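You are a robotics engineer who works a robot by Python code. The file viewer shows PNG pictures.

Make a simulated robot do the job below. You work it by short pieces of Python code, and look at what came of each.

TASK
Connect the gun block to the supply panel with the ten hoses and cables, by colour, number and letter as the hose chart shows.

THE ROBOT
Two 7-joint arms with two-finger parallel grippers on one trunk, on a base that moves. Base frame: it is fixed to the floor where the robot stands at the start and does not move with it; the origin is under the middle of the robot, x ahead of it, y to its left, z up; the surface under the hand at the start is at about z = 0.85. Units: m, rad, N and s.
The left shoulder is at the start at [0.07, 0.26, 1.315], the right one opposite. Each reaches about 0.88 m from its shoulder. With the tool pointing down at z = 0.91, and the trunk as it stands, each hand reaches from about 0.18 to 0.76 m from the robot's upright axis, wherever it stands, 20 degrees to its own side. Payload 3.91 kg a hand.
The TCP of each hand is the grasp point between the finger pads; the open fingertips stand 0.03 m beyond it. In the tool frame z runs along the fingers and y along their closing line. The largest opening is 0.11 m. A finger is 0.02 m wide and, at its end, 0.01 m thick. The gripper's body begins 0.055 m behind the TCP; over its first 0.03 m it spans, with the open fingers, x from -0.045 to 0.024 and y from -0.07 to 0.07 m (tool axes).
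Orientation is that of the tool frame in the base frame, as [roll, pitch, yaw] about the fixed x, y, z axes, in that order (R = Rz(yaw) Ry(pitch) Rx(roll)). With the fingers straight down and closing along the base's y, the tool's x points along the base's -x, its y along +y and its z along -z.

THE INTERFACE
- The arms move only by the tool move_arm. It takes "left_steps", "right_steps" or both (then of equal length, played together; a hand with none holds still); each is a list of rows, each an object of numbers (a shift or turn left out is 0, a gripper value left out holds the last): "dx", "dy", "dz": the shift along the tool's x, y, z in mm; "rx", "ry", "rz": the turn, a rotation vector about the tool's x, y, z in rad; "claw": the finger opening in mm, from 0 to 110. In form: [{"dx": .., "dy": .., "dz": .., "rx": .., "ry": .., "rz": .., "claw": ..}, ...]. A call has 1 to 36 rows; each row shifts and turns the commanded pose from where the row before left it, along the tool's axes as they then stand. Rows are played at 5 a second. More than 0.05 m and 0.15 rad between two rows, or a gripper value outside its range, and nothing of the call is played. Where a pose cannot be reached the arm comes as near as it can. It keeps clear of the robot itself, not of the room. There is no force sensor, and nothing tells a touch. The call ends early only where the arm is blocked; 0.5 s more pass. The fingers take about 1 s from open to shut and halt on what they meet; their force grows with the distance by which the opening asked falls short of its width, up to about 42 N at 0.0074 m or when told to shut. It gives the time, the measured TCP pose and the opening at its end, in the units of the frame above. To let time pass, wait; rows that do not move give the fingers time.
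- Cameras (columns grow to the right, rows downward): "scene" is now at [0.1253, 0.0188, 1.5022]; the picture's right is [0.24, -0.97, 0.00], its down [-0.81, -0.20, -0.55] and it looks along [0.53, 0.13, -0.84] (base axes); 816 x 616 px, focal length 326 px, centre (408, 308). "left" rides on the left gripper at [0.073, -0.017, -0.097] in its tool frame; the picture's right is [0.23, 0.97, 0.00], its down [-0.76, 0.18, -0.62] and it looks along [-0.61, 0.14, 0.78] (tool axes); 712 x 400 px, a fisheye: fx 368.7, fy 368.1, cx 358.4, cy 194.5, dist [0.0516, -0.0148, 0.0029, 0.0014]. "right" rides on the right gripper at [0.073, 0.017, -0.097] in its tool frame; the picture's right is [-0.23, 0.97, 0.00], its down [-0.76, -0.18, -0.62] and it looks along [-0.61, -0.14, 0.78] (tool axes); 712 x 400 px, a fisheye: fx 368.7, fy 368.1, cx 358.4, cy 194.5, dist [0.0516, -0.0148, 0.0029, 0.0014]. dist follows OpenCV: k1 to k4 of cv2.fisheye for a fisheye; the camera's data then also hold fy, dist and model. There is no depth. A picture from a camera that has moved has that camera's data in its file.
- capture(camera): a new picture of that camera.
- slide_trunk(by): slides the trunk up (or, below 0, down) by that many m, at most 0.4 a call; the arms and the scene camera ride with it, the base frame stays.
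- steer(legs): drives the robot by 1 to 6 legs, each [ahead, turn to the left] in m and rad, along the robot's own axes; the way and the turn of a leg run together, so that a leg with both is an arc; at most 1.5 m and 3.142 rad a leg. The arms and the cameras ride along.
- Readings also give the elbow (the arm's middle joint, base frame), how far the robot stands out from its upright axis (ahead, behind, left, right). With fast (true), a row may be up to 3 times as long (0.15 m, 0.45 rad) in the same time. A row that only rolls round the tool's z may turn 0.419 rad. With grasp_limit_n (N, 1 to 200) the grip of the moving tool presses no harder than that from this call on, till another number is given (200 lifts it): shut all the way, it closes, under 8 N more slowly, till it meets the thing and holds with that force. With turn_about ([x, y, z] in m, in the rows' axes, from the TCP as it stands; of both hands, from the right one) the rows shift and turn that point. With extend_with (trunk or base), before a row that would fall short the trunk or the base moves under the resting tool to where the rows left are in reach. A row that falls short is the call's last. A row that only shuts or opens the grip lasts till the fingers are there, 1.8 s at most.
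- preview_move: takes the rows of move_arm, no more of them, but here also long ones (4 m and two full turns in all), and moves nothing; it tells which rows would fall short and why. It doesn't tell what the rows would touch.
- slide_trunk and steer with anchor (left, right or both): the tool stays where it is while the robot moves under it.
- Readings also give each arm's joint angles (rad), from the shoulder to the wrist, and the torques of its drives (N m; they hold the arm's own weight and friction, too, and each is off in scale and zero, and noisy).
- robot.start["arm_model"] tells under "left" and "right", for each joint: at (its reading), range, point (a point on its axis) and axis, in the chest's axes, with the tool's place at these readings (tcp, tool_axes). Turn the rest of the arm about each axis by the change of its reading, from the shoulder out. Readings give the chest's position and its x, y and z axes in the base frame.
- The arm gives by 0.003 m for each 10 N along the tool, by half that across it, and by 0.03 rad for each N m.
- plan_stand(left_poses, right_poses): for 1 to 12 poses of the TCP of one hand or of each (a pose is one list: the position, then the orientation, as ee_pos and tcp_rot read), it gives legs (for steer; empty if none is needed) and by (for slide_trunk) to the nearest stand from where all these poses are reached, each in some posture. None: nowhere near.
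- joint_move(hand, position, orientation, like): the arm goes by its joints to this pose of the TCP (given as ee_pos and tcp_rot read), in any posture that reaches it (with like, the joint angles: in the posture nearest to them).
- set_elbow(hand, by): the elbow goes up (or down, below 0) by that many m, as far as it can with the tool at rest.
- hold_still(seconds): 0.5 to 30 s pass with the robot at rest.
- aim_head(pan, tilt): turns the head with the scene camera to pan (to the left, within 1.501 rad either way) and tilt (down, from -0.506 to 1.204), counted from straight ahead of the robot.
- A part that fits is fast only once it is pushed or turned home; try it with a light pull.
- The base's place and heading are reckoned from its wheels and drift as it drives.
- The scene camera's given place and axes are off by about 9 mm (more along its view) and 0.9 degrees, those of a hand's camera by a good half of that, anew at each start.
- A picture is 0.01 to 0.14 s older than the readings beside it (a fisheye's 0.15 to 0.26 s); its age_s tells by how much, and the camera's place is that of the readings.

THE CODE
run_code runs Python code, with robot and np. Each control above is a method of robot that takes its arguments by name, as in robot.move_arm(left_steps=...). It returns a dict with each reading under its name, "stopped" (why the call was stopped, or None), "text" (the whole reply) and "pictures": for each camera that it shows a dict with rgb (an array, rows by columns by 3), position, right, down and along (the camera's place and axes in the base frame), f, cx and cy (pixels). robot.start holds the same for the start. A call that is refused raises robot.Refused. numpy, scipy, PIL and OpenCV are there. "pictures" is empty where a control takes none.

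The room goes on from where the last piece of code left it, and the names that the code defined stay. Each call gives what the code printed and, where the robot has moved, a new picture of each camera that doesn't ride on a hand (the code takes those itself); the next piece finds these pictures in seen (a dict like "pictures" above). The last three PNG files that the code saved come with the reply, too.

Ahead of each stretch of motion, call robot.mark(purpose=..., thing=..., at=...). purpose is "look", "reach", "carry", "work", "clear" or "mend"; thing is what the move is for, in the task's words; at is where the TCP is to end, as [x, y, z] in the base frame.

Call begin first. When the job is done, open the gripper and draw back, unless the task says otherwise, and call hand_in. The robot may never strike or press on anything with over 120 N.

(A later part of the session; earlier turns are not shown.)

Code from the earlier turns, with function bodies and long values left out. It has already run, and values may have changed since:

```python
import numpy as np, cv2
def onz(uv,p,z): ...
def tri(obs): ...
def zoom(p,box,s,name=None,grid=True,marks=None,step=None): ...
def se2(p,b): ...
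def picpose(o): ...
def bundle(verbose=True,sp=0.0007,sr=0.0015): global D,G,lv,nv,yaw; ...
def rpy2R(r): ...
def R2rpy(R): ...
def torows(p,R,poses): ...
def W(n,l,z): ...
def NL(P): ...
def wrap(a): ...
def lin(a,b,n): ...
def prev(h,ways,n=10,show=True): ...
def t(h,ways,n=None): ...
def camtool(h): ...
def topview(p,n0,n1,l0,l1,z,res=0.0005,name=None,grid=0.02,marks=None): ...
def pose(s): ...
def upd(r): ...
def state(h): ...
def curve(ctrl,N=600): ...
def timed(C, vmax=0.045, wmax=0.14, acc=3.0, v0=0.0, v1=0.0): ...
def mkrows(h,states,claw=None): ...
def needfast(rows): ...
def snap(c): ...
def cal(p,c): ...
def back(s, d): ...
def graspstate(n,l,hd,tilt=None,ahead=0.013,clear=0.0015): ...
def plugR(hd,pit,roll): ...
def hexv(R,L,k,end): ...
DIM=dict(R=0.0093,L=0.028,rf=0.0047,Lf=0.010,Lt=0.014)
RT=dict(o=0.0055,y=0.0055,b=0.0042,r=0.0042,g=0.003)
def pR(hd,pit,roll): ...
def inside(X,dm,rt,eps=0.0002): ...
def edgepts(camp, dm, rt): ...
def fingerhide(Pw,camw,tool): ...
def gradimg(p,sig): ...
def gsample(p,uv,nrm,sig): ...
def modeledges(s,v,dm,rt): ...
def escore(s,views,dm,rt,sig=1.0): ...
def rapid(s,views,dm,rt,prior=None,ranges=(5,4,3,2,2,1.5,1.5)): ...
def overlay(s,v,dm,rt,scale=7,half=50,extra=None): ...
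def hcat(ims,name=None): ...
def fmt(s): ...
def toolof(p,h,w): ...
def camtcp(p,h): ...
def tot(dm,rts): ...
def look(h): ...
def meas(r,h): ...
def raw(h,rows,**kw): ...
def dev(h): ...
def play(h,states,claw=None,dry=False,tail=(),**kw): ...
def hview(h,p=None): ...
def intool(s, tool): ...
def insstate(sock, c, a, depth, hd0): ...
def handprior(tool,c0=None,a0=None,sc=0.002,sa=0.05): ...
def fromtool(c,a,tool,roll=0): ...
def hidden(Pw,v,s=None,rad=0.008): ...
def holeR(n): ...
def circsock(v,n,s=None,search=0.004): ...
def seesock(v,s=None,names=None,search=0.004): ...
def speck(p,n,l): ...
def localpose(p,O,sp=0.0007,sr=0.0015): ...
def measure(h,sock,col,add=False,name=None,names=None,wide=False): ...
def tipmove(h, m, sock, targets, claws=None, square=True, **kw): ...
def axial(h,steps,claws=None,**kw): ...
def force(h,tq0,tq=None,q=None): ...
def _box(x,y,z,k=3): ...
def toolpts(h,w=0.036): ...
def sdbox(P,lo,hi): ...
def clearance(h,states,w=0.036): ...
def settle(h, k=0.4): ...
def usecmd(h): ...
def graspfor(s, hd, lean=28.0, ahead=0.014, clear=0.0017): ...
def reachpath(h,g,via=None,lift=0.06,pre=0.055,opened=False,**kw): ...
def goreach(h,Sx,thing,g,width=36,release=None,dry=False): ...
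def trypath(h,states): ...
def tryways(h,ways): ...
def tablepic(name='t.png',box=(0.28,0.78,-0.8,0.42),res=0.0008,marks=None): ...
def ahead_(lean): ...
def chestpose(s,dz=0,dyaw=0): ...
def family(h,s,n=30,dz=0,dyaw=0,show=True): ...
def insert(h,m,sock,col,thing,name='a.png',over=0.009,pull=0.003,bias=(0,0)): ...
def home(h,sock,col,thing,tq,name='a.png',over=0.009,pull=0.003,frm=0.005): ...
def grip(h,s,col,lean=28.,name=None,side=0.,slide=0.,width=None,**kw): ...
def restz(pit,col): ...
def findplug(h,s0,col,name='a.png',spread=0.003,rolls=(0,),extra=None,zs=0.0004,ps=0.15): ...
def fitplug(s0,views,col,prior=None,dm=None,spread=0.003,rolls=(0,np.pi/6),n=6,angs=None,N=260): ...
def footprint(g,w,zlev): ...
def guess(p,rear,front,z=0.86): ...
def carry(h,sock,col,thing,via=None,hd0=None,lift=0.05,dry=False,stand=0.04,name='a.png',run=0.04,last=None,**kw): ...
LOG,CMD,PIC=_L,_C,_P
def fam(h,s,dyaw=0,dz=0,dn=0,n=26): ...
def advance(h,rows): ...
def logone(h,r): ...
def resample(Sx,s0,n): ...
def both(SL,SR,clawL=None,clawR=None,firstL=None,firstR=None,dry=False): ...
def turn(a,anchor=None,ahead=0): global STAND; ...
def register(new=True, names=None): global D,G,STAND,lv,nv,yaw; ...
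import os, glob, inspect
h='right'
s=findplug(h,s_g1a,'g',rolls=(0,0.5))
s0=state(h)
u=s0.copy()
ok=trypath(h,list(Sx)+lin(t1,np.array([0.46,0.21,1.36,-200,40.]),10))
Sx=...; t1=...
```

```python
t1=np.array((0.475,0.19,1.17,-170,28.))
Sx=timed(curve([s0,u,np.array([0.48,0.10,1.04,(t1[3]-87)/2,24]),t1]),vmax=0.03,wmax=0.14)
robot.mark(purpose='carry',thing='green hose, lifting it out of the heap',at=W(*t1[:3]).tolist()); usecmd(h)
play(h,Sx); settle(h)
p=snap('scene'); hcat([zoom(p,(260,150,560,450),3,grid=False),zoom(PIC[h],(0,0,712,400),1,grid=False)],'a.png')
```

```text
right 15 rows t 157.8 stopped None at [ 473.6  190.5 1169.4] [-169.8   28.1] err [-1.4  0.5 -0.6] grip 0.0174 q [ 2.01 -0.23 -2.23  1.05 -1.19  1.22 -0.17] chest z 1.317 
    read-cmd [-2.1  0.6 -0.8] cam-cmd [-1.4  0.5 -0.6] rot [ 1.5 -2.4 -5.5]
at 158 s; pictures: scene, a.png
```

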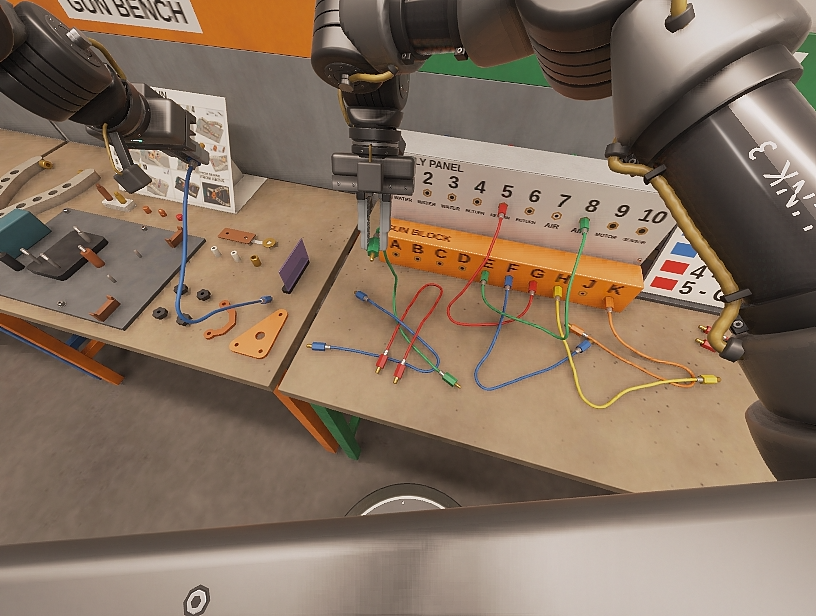

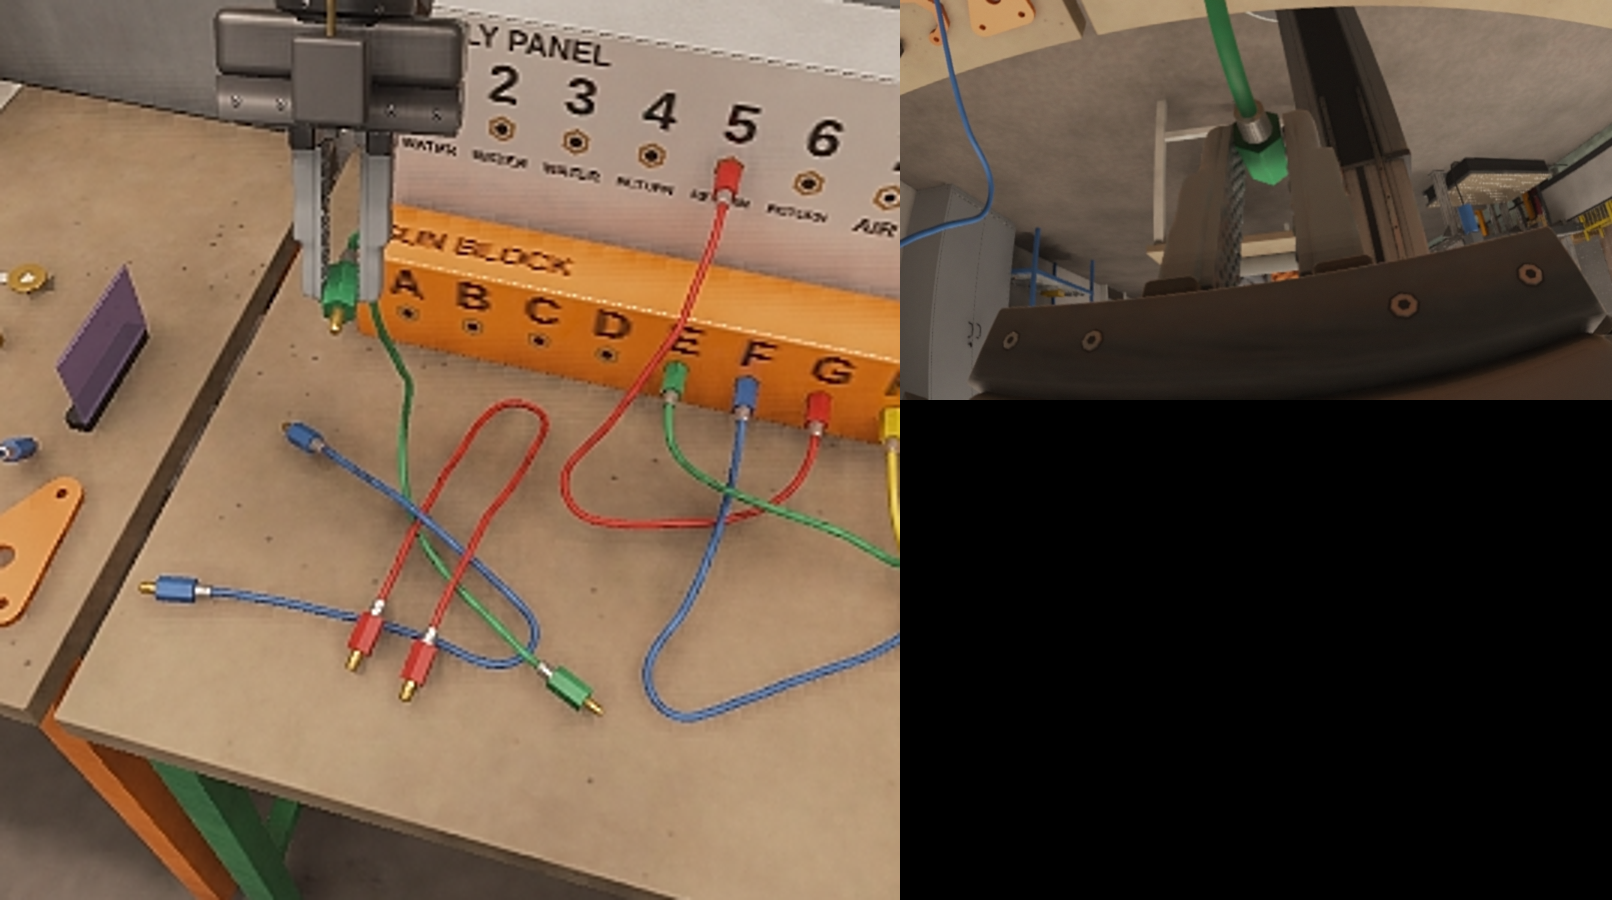

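```python
usecmd(h); s0=state(h)
t2=np.array((0.465,0.22,1.37,-225,45.))
Sx=timed(curve([s0,np.array([0.475,0.235,1.25,-195,36.]),t2]),vmax=0.02,wmax=0.12)
if trypath(h,Sx):
    robot.mark(purpose='carry',thing='green hose, lifting it out of the heap',at=W(*t2[:3]).tolist()); usecmd(h)
    play(h,Sx); settle(h)
    p=snap('scene'); hcat([zoom(p,(260,150,560,450),3,grid=False),zoom(PIC[h],(0,0,712,400),1,grid=False)],'a.png')
```

```text
-> every row is in reach
right 14 rows t 163.0 stopped None at [ 466.6  219.4 1370. ] [-225.1   45.1] err [ 1.6 -0.6  0. ] grip 0.0174 q [ 2.    0.16 -1.45  1.23 -1.2   0.91  1.03] chest z 1.3181 
    read-cmd [-0.5  0.9 -0.1] cam-cmd [ 1.6 -0.6  0. ] rot [ 1.  -2.4  1.3]
at 163 s; pictures: scene, a.png
```

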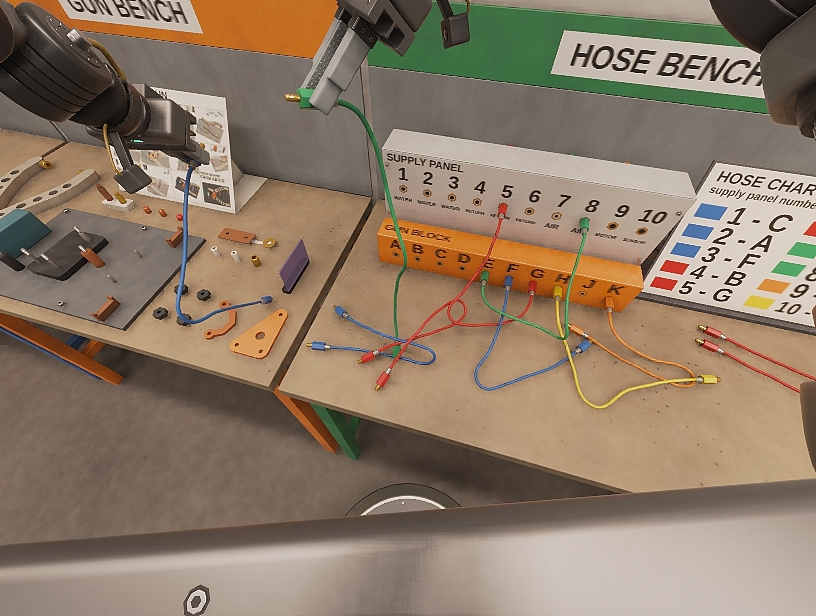

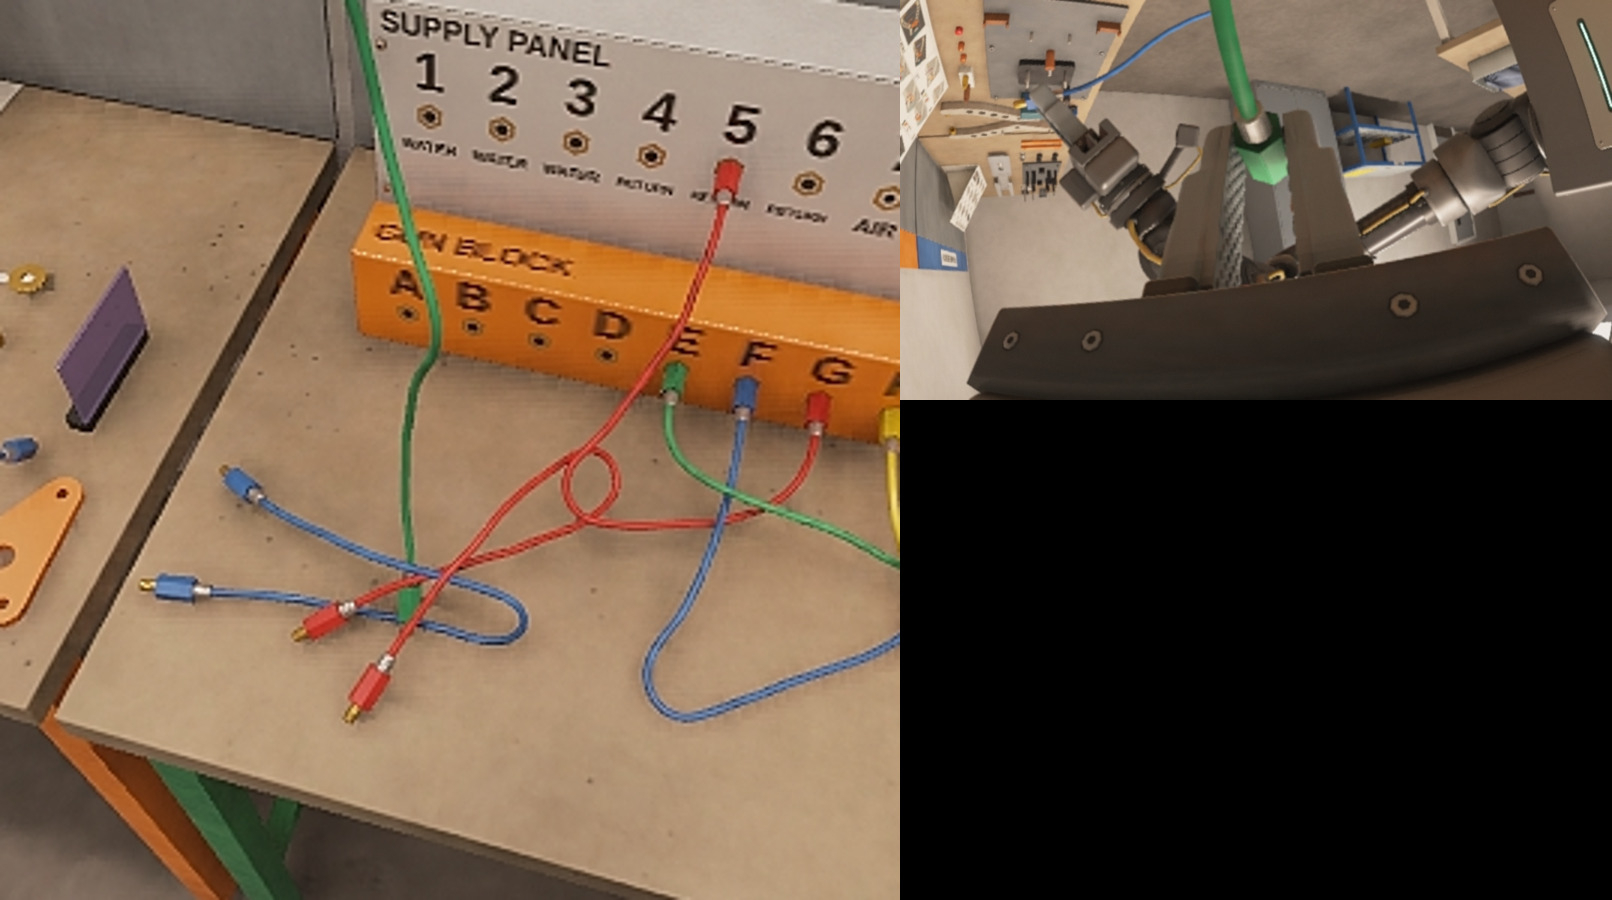

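```python
pl=snap('left'); p=snap('scene')
hcat([zoom(p,(340,290,480,400),8,grid=False),zoom(pl,(0,0,712,400),1,grid=False)],'a.png')
pc=cal(p,'scene')
for nm,uv,z in [('gplug',(396,352),0.87),('gplug',(396,352),0.9),('r1a',(368,357),0.858),('r1b',(383,380),0.858),('b1a',(340,312),0.858),('b1b',(318,346),0.858),('apex',(465,308),0.86),('apex',(465,308),0.9)]:
    print(nm,z,NL(onz(pc,np.array(uv,float),z)).round(3))
```

```text
Traceback (most recent call last):
  File "code97", line 5, in <module>
    print(nm,z,NL(onz(pc,np.array(uv,float),z)).round(3))
                  ~~~^^^^^^^^^^^^^^^^^^^^^^^^^
ValueError: too many values to unpack (expected 2)
at 163 s; pictures: a.png
```

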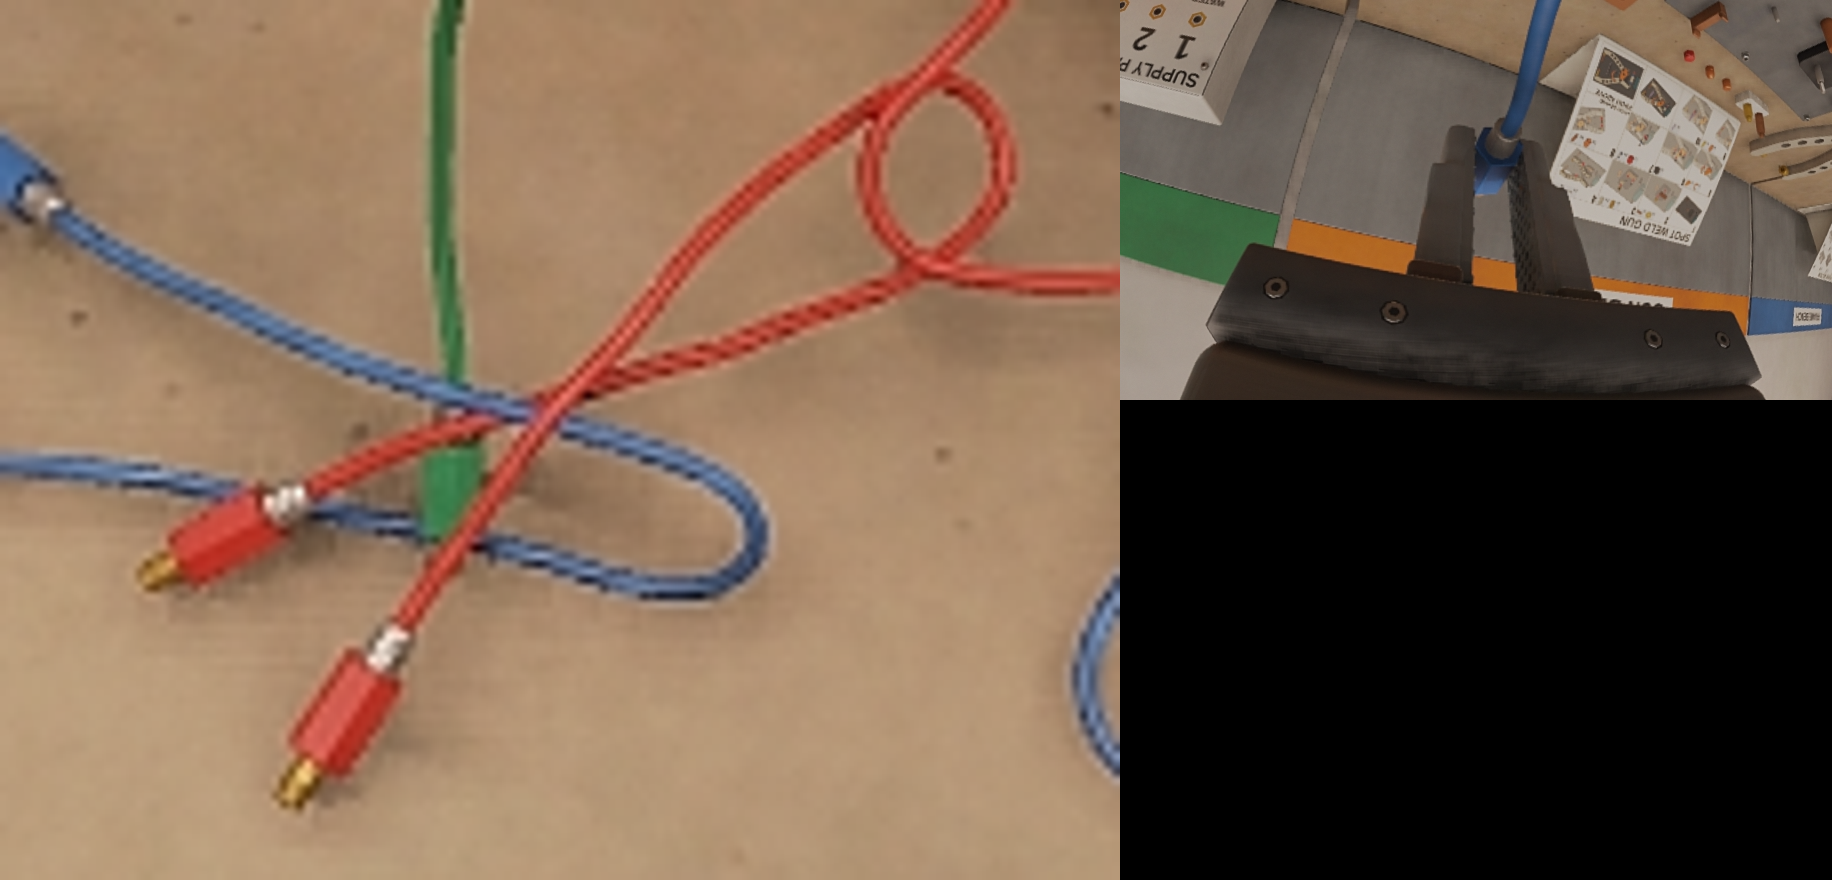

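```python
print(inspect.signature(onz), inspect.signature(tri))
def at(uv,z,pc=None):
    pc=pc or cal(snap('scene'),'scene')
    try: return NL(np.ravel(onz(np.array(uv,float),pc,z)))
    except Exception as e: return NL(np.ravel(onz(pc,[np.array(uv,float)],z)))
for nm,uv,z in [('gplug',(396,351),0.87),('gplug',(396,351),0.9),('gplug',(396,351),0.93),('r1a',(368,357),0.858),('r1b',(383,380),0.858),('b1a',(340,312),0.858),('b1b',(318,346),0.858),('apex',(465,308),0.86),('apex',(465,308),0.9)]:
    print(nm,z,at(uv,z,pc).round(3))
print(NL(pc['position']))
```

```text
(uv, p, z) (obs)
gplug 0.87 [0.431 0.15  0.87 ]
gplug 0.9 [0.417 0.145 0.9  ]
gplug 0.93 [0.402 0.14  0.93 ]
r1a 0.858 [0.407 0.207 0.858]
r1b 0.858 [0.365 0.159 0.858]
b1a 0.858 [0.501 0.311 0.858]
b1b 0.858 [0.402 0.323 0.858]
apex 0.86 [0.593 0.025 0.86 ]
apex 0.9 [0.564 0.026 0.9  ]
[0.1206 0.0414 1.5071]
at 163 s; pictures: none, as the robot has not moved
```

```python
usecmd(h); s0=state(h)
t3=np.array((0.35,0.13,1.43,-275,48.))
Sx=timed(curve([s0,np.array([0.37,0.17,1.365,-255,46.]),t3]),vmax=0.02,wmax=0.12)
if trypath(h,Sx):
    robot.mark(purpose='carry',thing='green hose, lifting it out of the heap',at=W(*t3[:3]).tolist()); usecmd(h)
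    play(h,Sx); settle(h)
    p=snap('scene'); hcat([zoom(p,(260,150,560,450),3,grid=False),zoom(PIC[h],(0,0,712,400),1,grid=False)],'a.png')
```

```text
-> every row is in reach
right 12 rows t 165.9 stopped None at [ 350.4  130.3 1429.1] [-275.1   47.8] err [ 0.4  0.3 -0.9] grip 0.0174 q [ 2.16  0.41 -1.05  2.19 -1.23  0.23  2.59] chest z 1.3177 
    read-cmd [ 0.6  0.5 -0.6] cam-cmd [ 0.4  0.3 -0.9] rot [1.9 3.9 0.6]
at 166 s; pictures: scene, a.png
```

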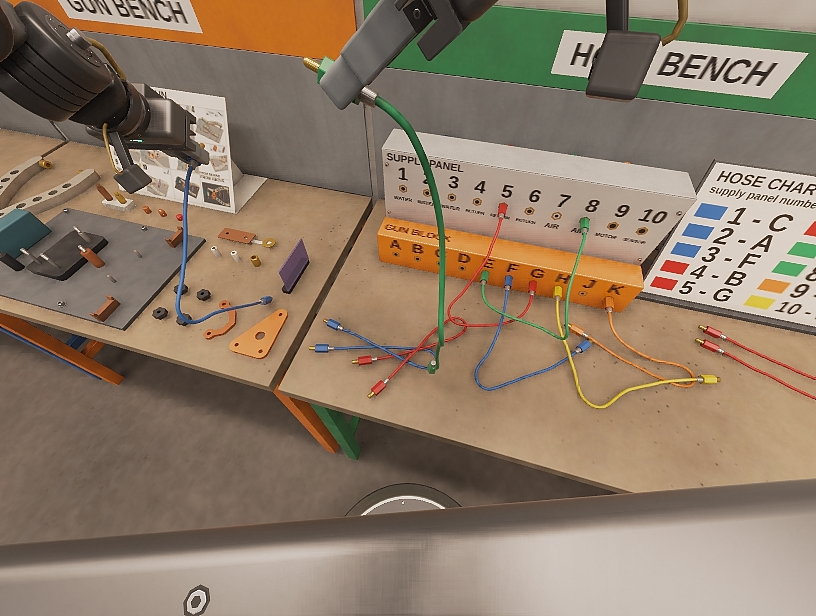

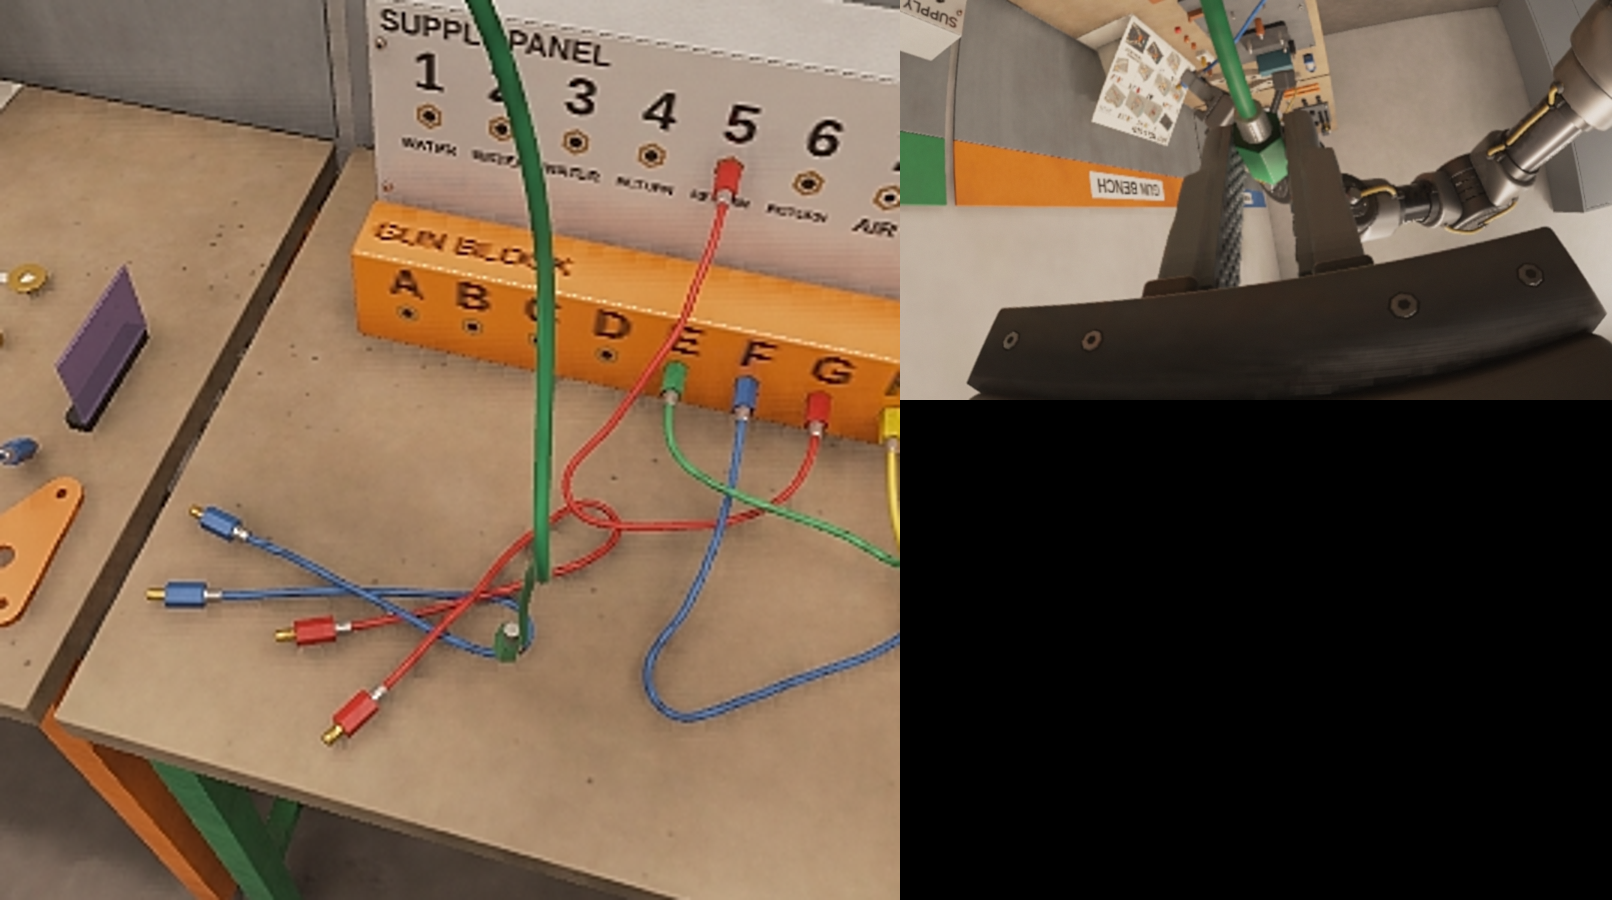

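```python
via=[(0.41,0.02,1.36,-315,40),(0.44,-0.10,1.22,-340,32),(0.50,-0.27,1.08,-358,30)]
last=[(-0.05,-0.055,0.055),(-0.005,-0.03,0.03)]
Sx=carry(h,'J','g','green hose plug to socket J',via=via,lift=0,last=last,dry=True,vmax=0.035)
print(np.round(Sx,3))
```

```text
clear: fing-block 7mm@25, fing-plugK 19mm@22, fing-plugH 30mm@25
   -> (row 5: joint 7 at its end (1 is at the shoulder); short by 0.019 m and 0.087 rad; another posture of the arm reaches the last pose; with extend_with the robot looks for a place from which the rows ar n rows 5
26 rows
[[   0.353    0.125    1.426 -276.929   47.578]
 [   0.359    0.113    1.419 -281.277   46.704]
 [   0.37     0.093    1.405 -288.134   45.303]
 [   0.381    0.07     1.389 -295.984   43.658]
 [   0.393    0.046    1.371 -303.821   41.957]
 [   0.404    0.022    1.351 -311.457   40.222]
 [   0.413   -0.003    1.329 -318.359   38.547]
 [   0.421   -0.026    1.306 -324.305   36.96 ]
 [   0.427   -0.048    1.281 -329.087   35.5  ]
 [   0.433   -0.07     1.256 -333.287   34.256]
 [   0.44    -0.093    1.233 -337.14    33.23 ]
 [   0.447   -0.117    1.21  -340.674   32.401]
 [   0.455   -0.141    1.188 -343.916   31.753]
 [   0.463   -0.166    1.166 -346.89    31.269]
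 [   0.472   -0.191    1.145 -349.62    30.931]
 [   0.482   -0.215    1.124 -352.167   30.652]
 [   0.493   -0.237    1.101 -354.503   30.401]
 [   0.505   -0.257    1.076 -356.527   30.194]
 [   0.52    -0.272    1.05  -358.066   30.052]
 [   0.536   -0.281    1.022 -358.853   30.007]
 [   0.555   -0.284    0.994 -359.242   30.011]
 [   0.577   -0.283    0.968 -359.543   30.013]
 [   0.602   -0.27     0.95  -359.61    30.014]
 [   0.614   -0.252    0.932 -359.61    30.014]
 [   0.618   -0.24     0.92  -359.61    30.014]
 [   0.619   -0.235    0.915 -359.61    30.014]]
at 169 s; pictures: scene
```

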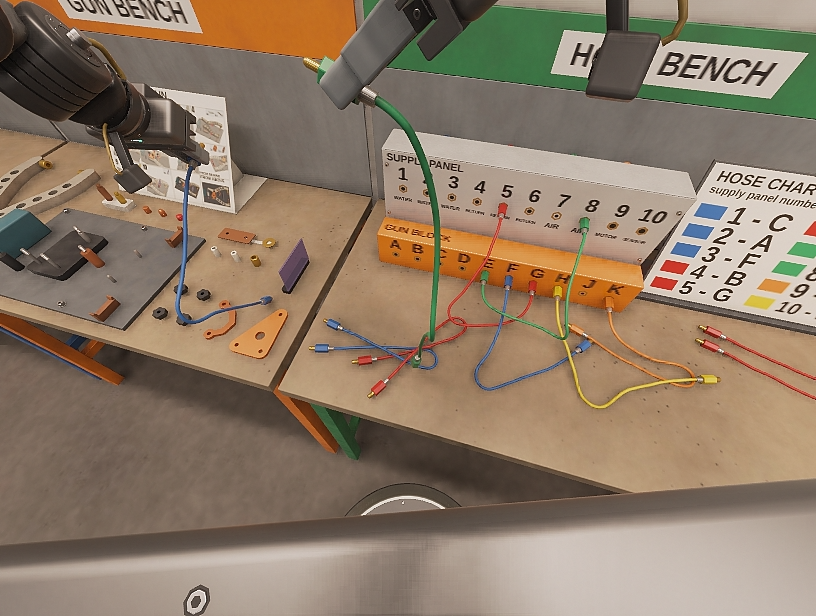

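```python
for via in [[(0.41,0.02,1.36,-280,40),(0.44,-0.10,1.22,-310,32),(0.50,-0.27,1.08,-350,30)],
            [(0.42,0.02,1.35,-275,35),(0.46,-0.10,1.22,-295,28),(0.51,-0.27,1.08,-345,30)],
            [(0.42,0.02,1.35,-290,35),(0.46,-0.10,1.22,-320,28),(0.51,-0.27,1.08,-350,30)]]:
    Sx=carry(h,'J','g','green hose plug to socket J',via=via,lift=0,last=last,dry=True,vmax=0.035)
print([j['range'] for j in robot.start['arm_model']['right']['joints']] if 'joints' in robot.start['arm_model']['right'] else robot.start['arm_model']['right'].keys())
```

```text
clear: fing-block 7mm@24, fing-plugK 19mm@21, fing-plugH 30mm@24
   -> (row 8: joint 4 at its end (1 is at the shoulder); short by 0.031 m and 0.087 rad; another posture of the arm reaches the last pose; with extend_with the robot looks for a place from which the rows ar n rows 6
25 rows
clear: fing-block 7mm@24, fing-plugK 19mm@21, fing-plugH 30mm@24
   -> (row 11: joint 3, 4 at its end (1 is at the shoulder); short by 0.024 m and 0.07 rad; another posture of the arm reaches the last pose; with extend_with the robot looks for a place from which the rows n rows 5
25 rows
clear: fing-block 7mm@24, fing-plugK 19mm@21, fing-plugH 30mm@24
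   -> (row 9: joint 4 at its end (1 is at the shoulder); short by 0.03 m and 0.087 rad; another posture of the arm reaches the last pose; with extend_with the robot looks for a place from which the rows are n rows 7
25 rows
dict_keys(['at', 'range', 'point', 'axis', 'slides', 'tcp', 'tool_axes'])
at 171 s; pictures: scene
```

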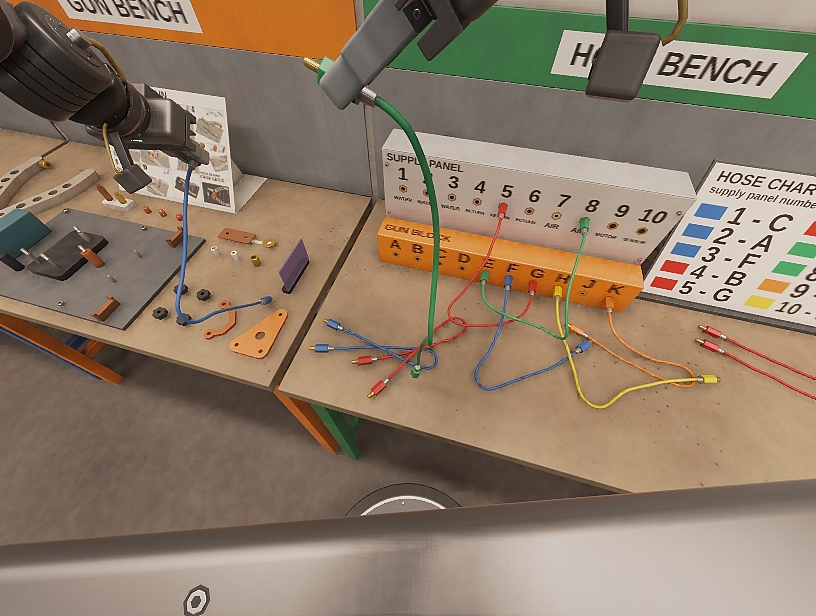

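```python
print(robot.start['arm_model']['right']['range'])
for via in [[(0.42,0.07,1.35,-275,30),(0.48,-0.04,1.20,-295,18),(0.54,-0.26,1.07,-345,20)],
            [(0.42,0.08,1.33,-280,30),(0.47,0.0,1.17,-305,20),(0.53,-0.25,1.06,-350,22)],
            [(0.43,0.05,1.35,-275,28),(0.50,-0.06,1.20,-295,15),(0.55,-0.27,1.08,-345,18)]]:
    Sx=carry(h,'J','g','green hose plug to socket J',via=via,lift=0,last=last,dry=True,vmax=0.035)
```

```text
[[-1.15192, 2.96706], [-0.40143, 2.56563], [-2.56563, 2.56563], [0.03491, 2.51327], [-1.46608, 1.46608], [-2.00713, 2.00713], [-3.00197, 3.00197]]
clear: fing-block 7mm@24, fing-plugK 19mm@21, fing-plugH 30mm@24
   -> every row is in reach
25 rows
clear: fing-block 7mm@24, fing-plugK 19mm@21, fing-plugH 30mm@24
   -> every row is in reach
25 rows
clear: fing-block 7mm@24, fing-plugK 19mm@21, fing-plugH 30mm@24
   -> every row is in reach
25 rows
at 174 s; pictures: scene
```

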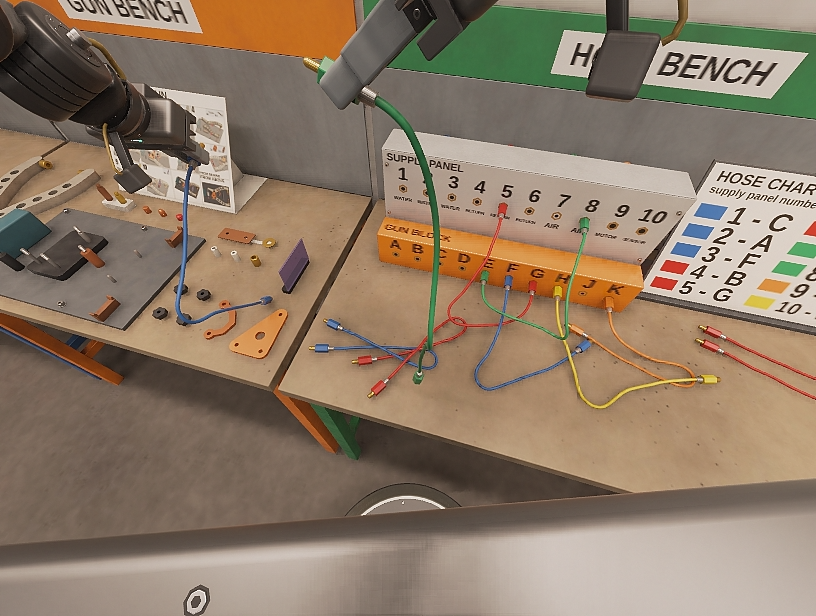

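```python
via=[(0.375,0.05,1.35,-270,28),(0.46,-0.03,1.20,-292,16),(0.54,-0.26,1.07,-345,20)]
m=carry(h,'J','g','green hose plug to socket J',via=via,lift=0,last=last,vmax=0.035)
```

```text
clear: fing-block 7mm@24, fing-plugK 19mm@21, fing-plugH 30mm@24
   -> every row is in reach
right 25 rows t 181.4 stopped None at [ 617.8 -234.5  914.5] [-359.6   30.1] err [-0.8  0.7 -0.8] grip 0.0174 q [ 1.47  1.03 -2.1   1.93 -0.75 -0.73  2.62] chest z 1.3177 
    read-cmd [-1.1 -0.1 -0.2] cam-cmd [-0.8  0.7 -0.8] rot [ 5.1 -1.4 -3.4]
sockets off l,z: J(1.1,-0.6|r3.47 n36 c0.29)
in hand [-1.2  0.2 26.2] lean 29.7 side 0.1 | tip-socket [-27.    0.2   0.7] plug yaw,pitch,roll [0.5 0.4 0.5] | pic corr [-0.9  0.6  0.  -0.5 -0.7  0. ]
at 181 s; pictures: scene, a.png
```

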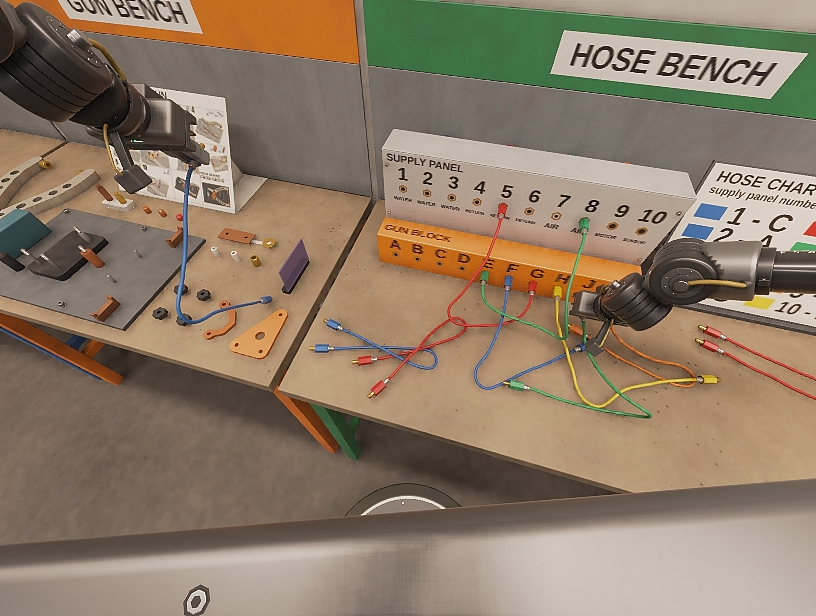

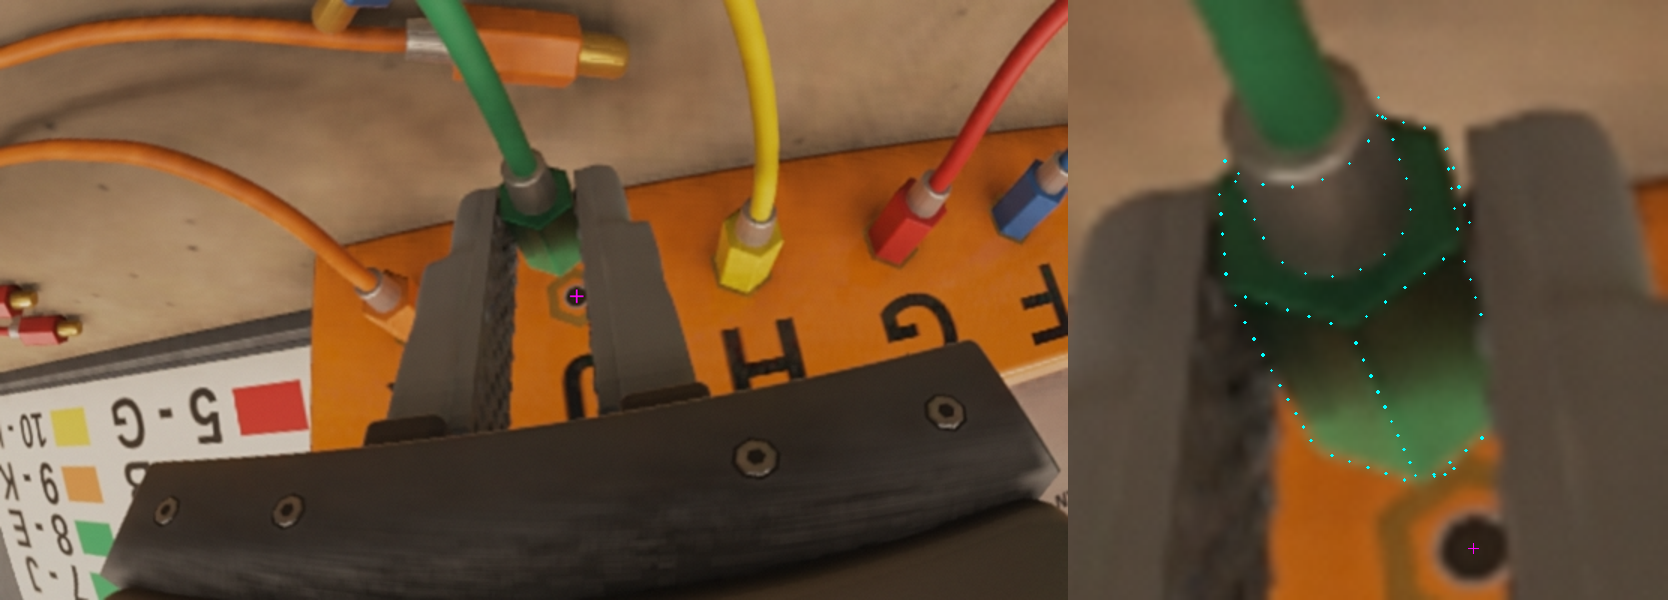

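```python
ok,m3=insert(h,m,'J','g','the green plug')
```

```text
t 183.1 stopped None read-cmd [-1.  -1.1 -0.5] cam-cmd [-0.8  0.5 -1.7] rot [-3.   0.9  3.8] tq [12.74, 1.62, 8.11, -0.07, 1.36, -1.2, -0.07]
sockets off l,z: 
in hand [-1.2  0.2 26.1] lean 29.6 side 0.2 | tip-socket [ 4.4  1.3 -1. ] plug yaw,pitch,roll [ 0.   0.  -0.1] | pic corr [0. 0. 0. 0. 0. 0.]
  entered: force [ 5.5  1.  -0.6]
t 184.4 stopped None read-cmd [-8.8 -1.2 -0.2] cam-cmd [-8.8 -0.4 -0.1] rot [-6.  15.4  1.3] tq [17.28, 1.48, 10.63, -6.37, 2.64, -4.72, -0.02] grip 0.0174
sockets off l,z: 
in hand [-1.   0.2 25.8] lean 29.8 side -0.1 | tip-socket [13.7  0.5  0. ] plug yaw,pitch,roll [-0.1 -1.   0.3] | pic corr [0. 0. 0. 0. 0. 0.]
  pressed: force [24.4 -3.1 -3.5]
t 185.1 stopped None read-cmd [ 5.3 -0.7 -0.8] cam-cmd [ 4.1 -0.6 -0.4] rot [-2.7 -2.   5.1] tq [11.48, 2.03, 6.06, 4.99, 0.48, 0.47, -0.06] grip 0.0174
sockets off l,z: 
in hand [-0.9  0.2 25.7] lean 29.8 side -0.1 | tip-socket [13.8  0.1  0.3] plug yaw,pitch,roll [-0.3 -0.   0.3] | pic corr [0. 0. 0. 0. 0. 0.]
  pulled: force [-8.6  2.   6.7]
HOLDS
at 185 s; pictures: scene, a.png
```

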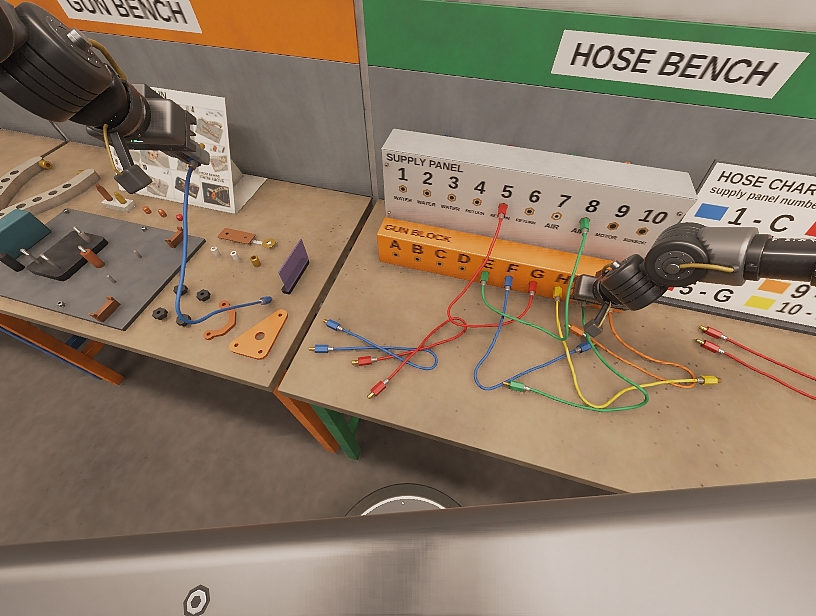

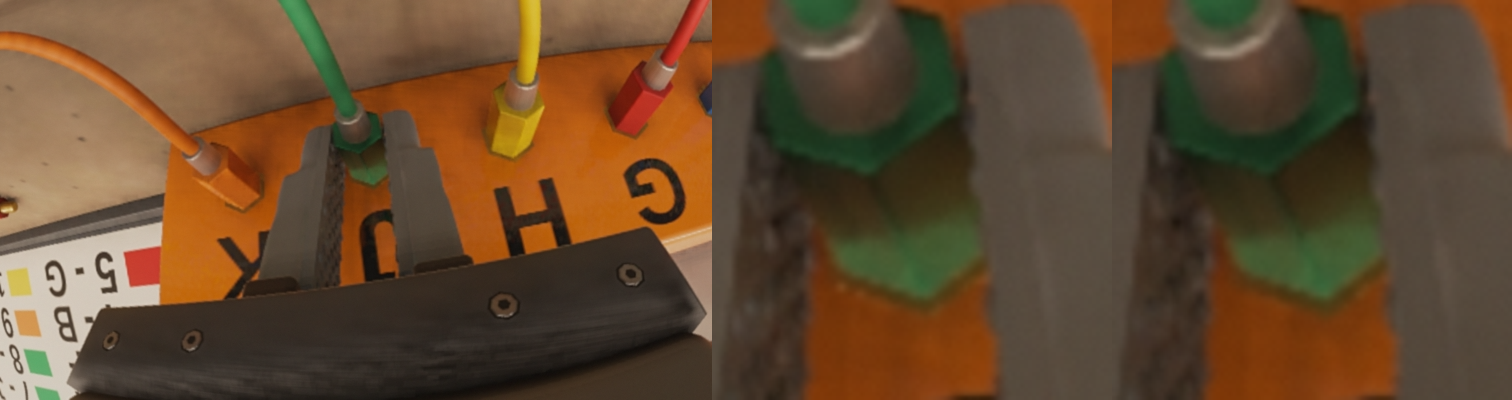

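```python
p=tablepic('t.png',box=(0.33,0.70,-0.56,0.02),res=0.0004)
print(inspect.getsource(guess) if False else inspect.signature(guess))
```

```text
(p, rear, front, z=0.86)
at 185 s; pictures: t.png
```

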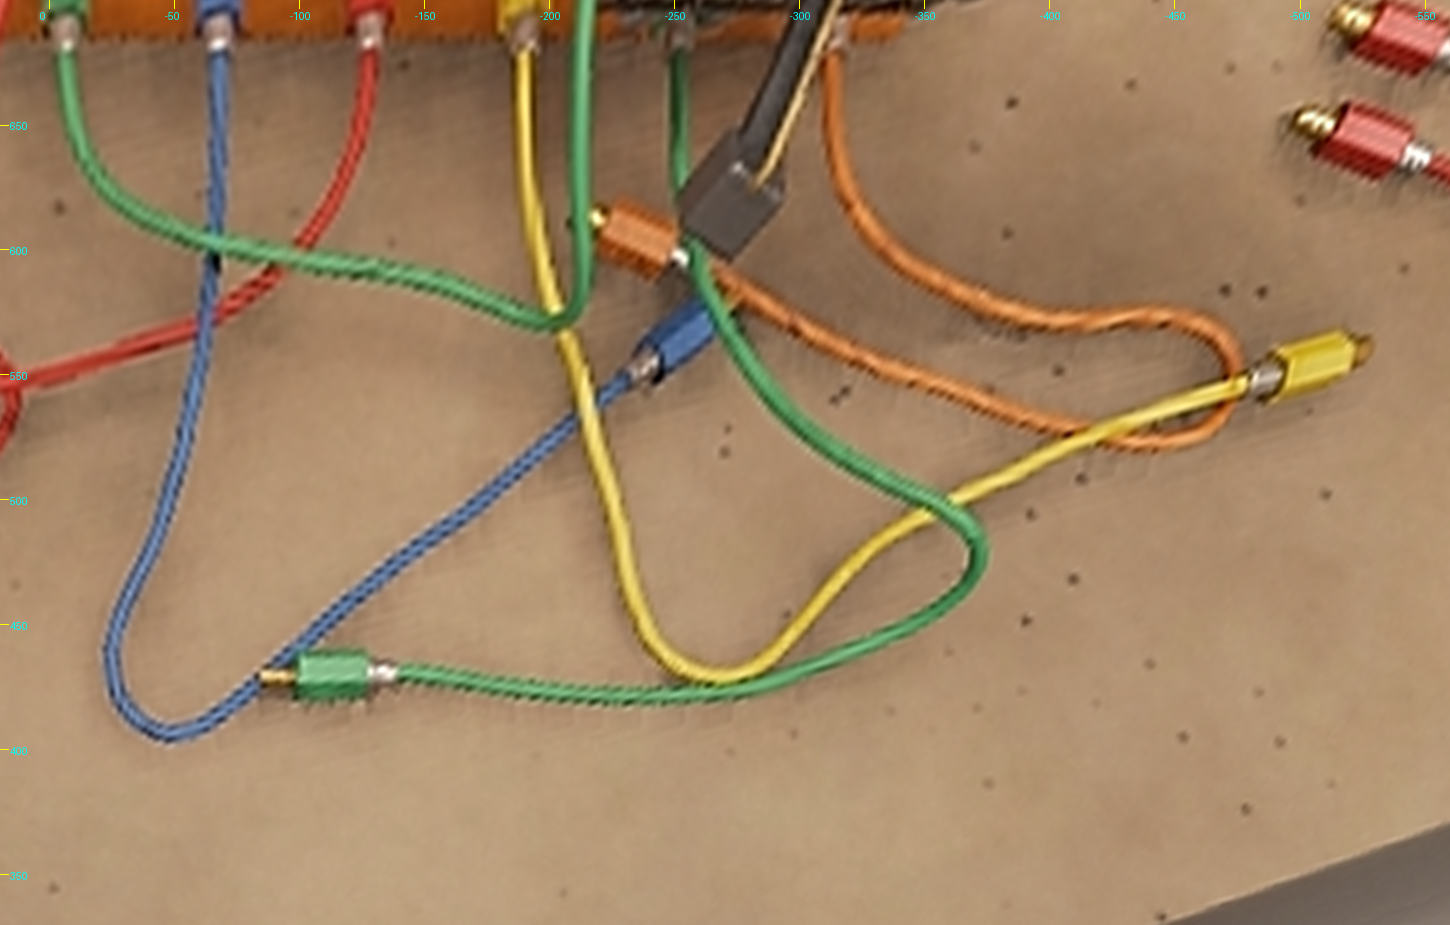

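```python
s0=np.array([0.429,-0.113,0.859,np.radians(92),0,0.])
v=dict(p=p)
s1,C=rapid(s0,[v],DIM,RT['g'],lambda s:[(s[2]-0.859)/0.0005,s[4]/0.05,s[5]/0.05],ranges=(2,1.5,1.5)); print(fmt(s1))
s_g1b=s1
g=graspfor(s1,np.degrees(s1[3])-360,29,ahead=ahead_(29))
Sx=reachpath(h,g,via=[(0.56,-0.26,1.02,-335,27)],lift=0.05,pre=0.055)
print(np.round(Sx,3))
goreach(h,Sx,'green hose plug (for socket 7)',g,width=26,release=26,dry=True)
```

```text
[ 430.  -111.6  859. ] [92.1 -0.   2.9]
[[   0.651   -0.235    0.922 -359.983   29.644]
 [   0.639   -0.236    0.94  -358.899   29.529]
 [   0.617   -0.24     0.968 -354.326   29.045]
 [   0.593   -0.248    0.991 -346.655   28.239]
 [   0.573   -0.25     1.002 -338.956   27.768]
 [   0.556   -0.247    1.006 -331.244   27.591]
 [   0.54    -0.242    1.007 -323.529   27.571]
 [   0.524   -0.235    1.005 -315.815   27.652]
 [   0.509   -0.226    1.001 -308.102   27.805]
 [   0.494   -0.217    0.996 -300.391   28.013]
 [   0.48    -0.207    0.99  -292.679   28.239]
 [   0.465   -0.196    0.982 -284.968   28.465]
 [   0.45    -0.183    0.971 -277.259   28.69 ]
 [   0.438   -0.169    0.955 -270.878   28.877]
 [   0.432   -0.157    0.938 -268.107   28.958]
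 [   0.431   -0.153    0.931 -267.884   28.965]]
clear: fing-table 2mm@16, fing-plugJ 3mm@0, fing-block 13mm@0
17 rows every row is in reach
at 185 s; pictures: scene
```

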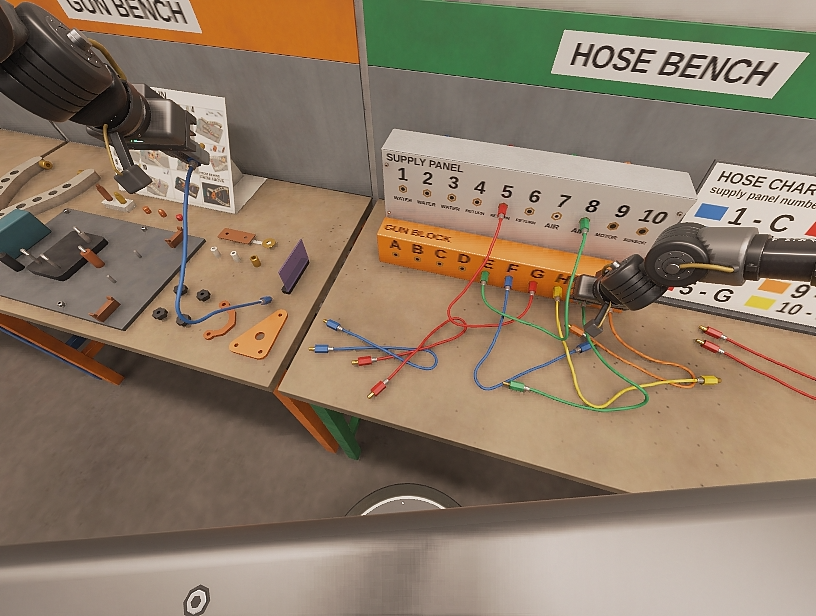

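```python
goreach(h,Sx,'green hose plug (for socket 7)',g,width=26,release=26)
s=findplug(h,s_g1b,'g',rolls=(0,0.5)); s[5]=wrap(s[5]*6)/6
```

```text
clear: fing-table 2mm@16, fing-plugJ 3mm@0, fing-block 13mm@0
17 rows t 189.3 stopped None read-cmd [-0.2  0.3  0.2] cam-cmd [ 0.2 -0.3 -0.3] rot [3.4 2.9 4.9] q [ 1.41  1.18 -2.1   2.24 -0.55 -0.25  1.09] chest z 1.3187
plug [ 429.7 -110.4  857.9] [91.7  0.3 18.6] score 4.2 moved [-0.2  1.2 -1.1] dz -0.3
at 189 s; pictures: scene, a.png
```

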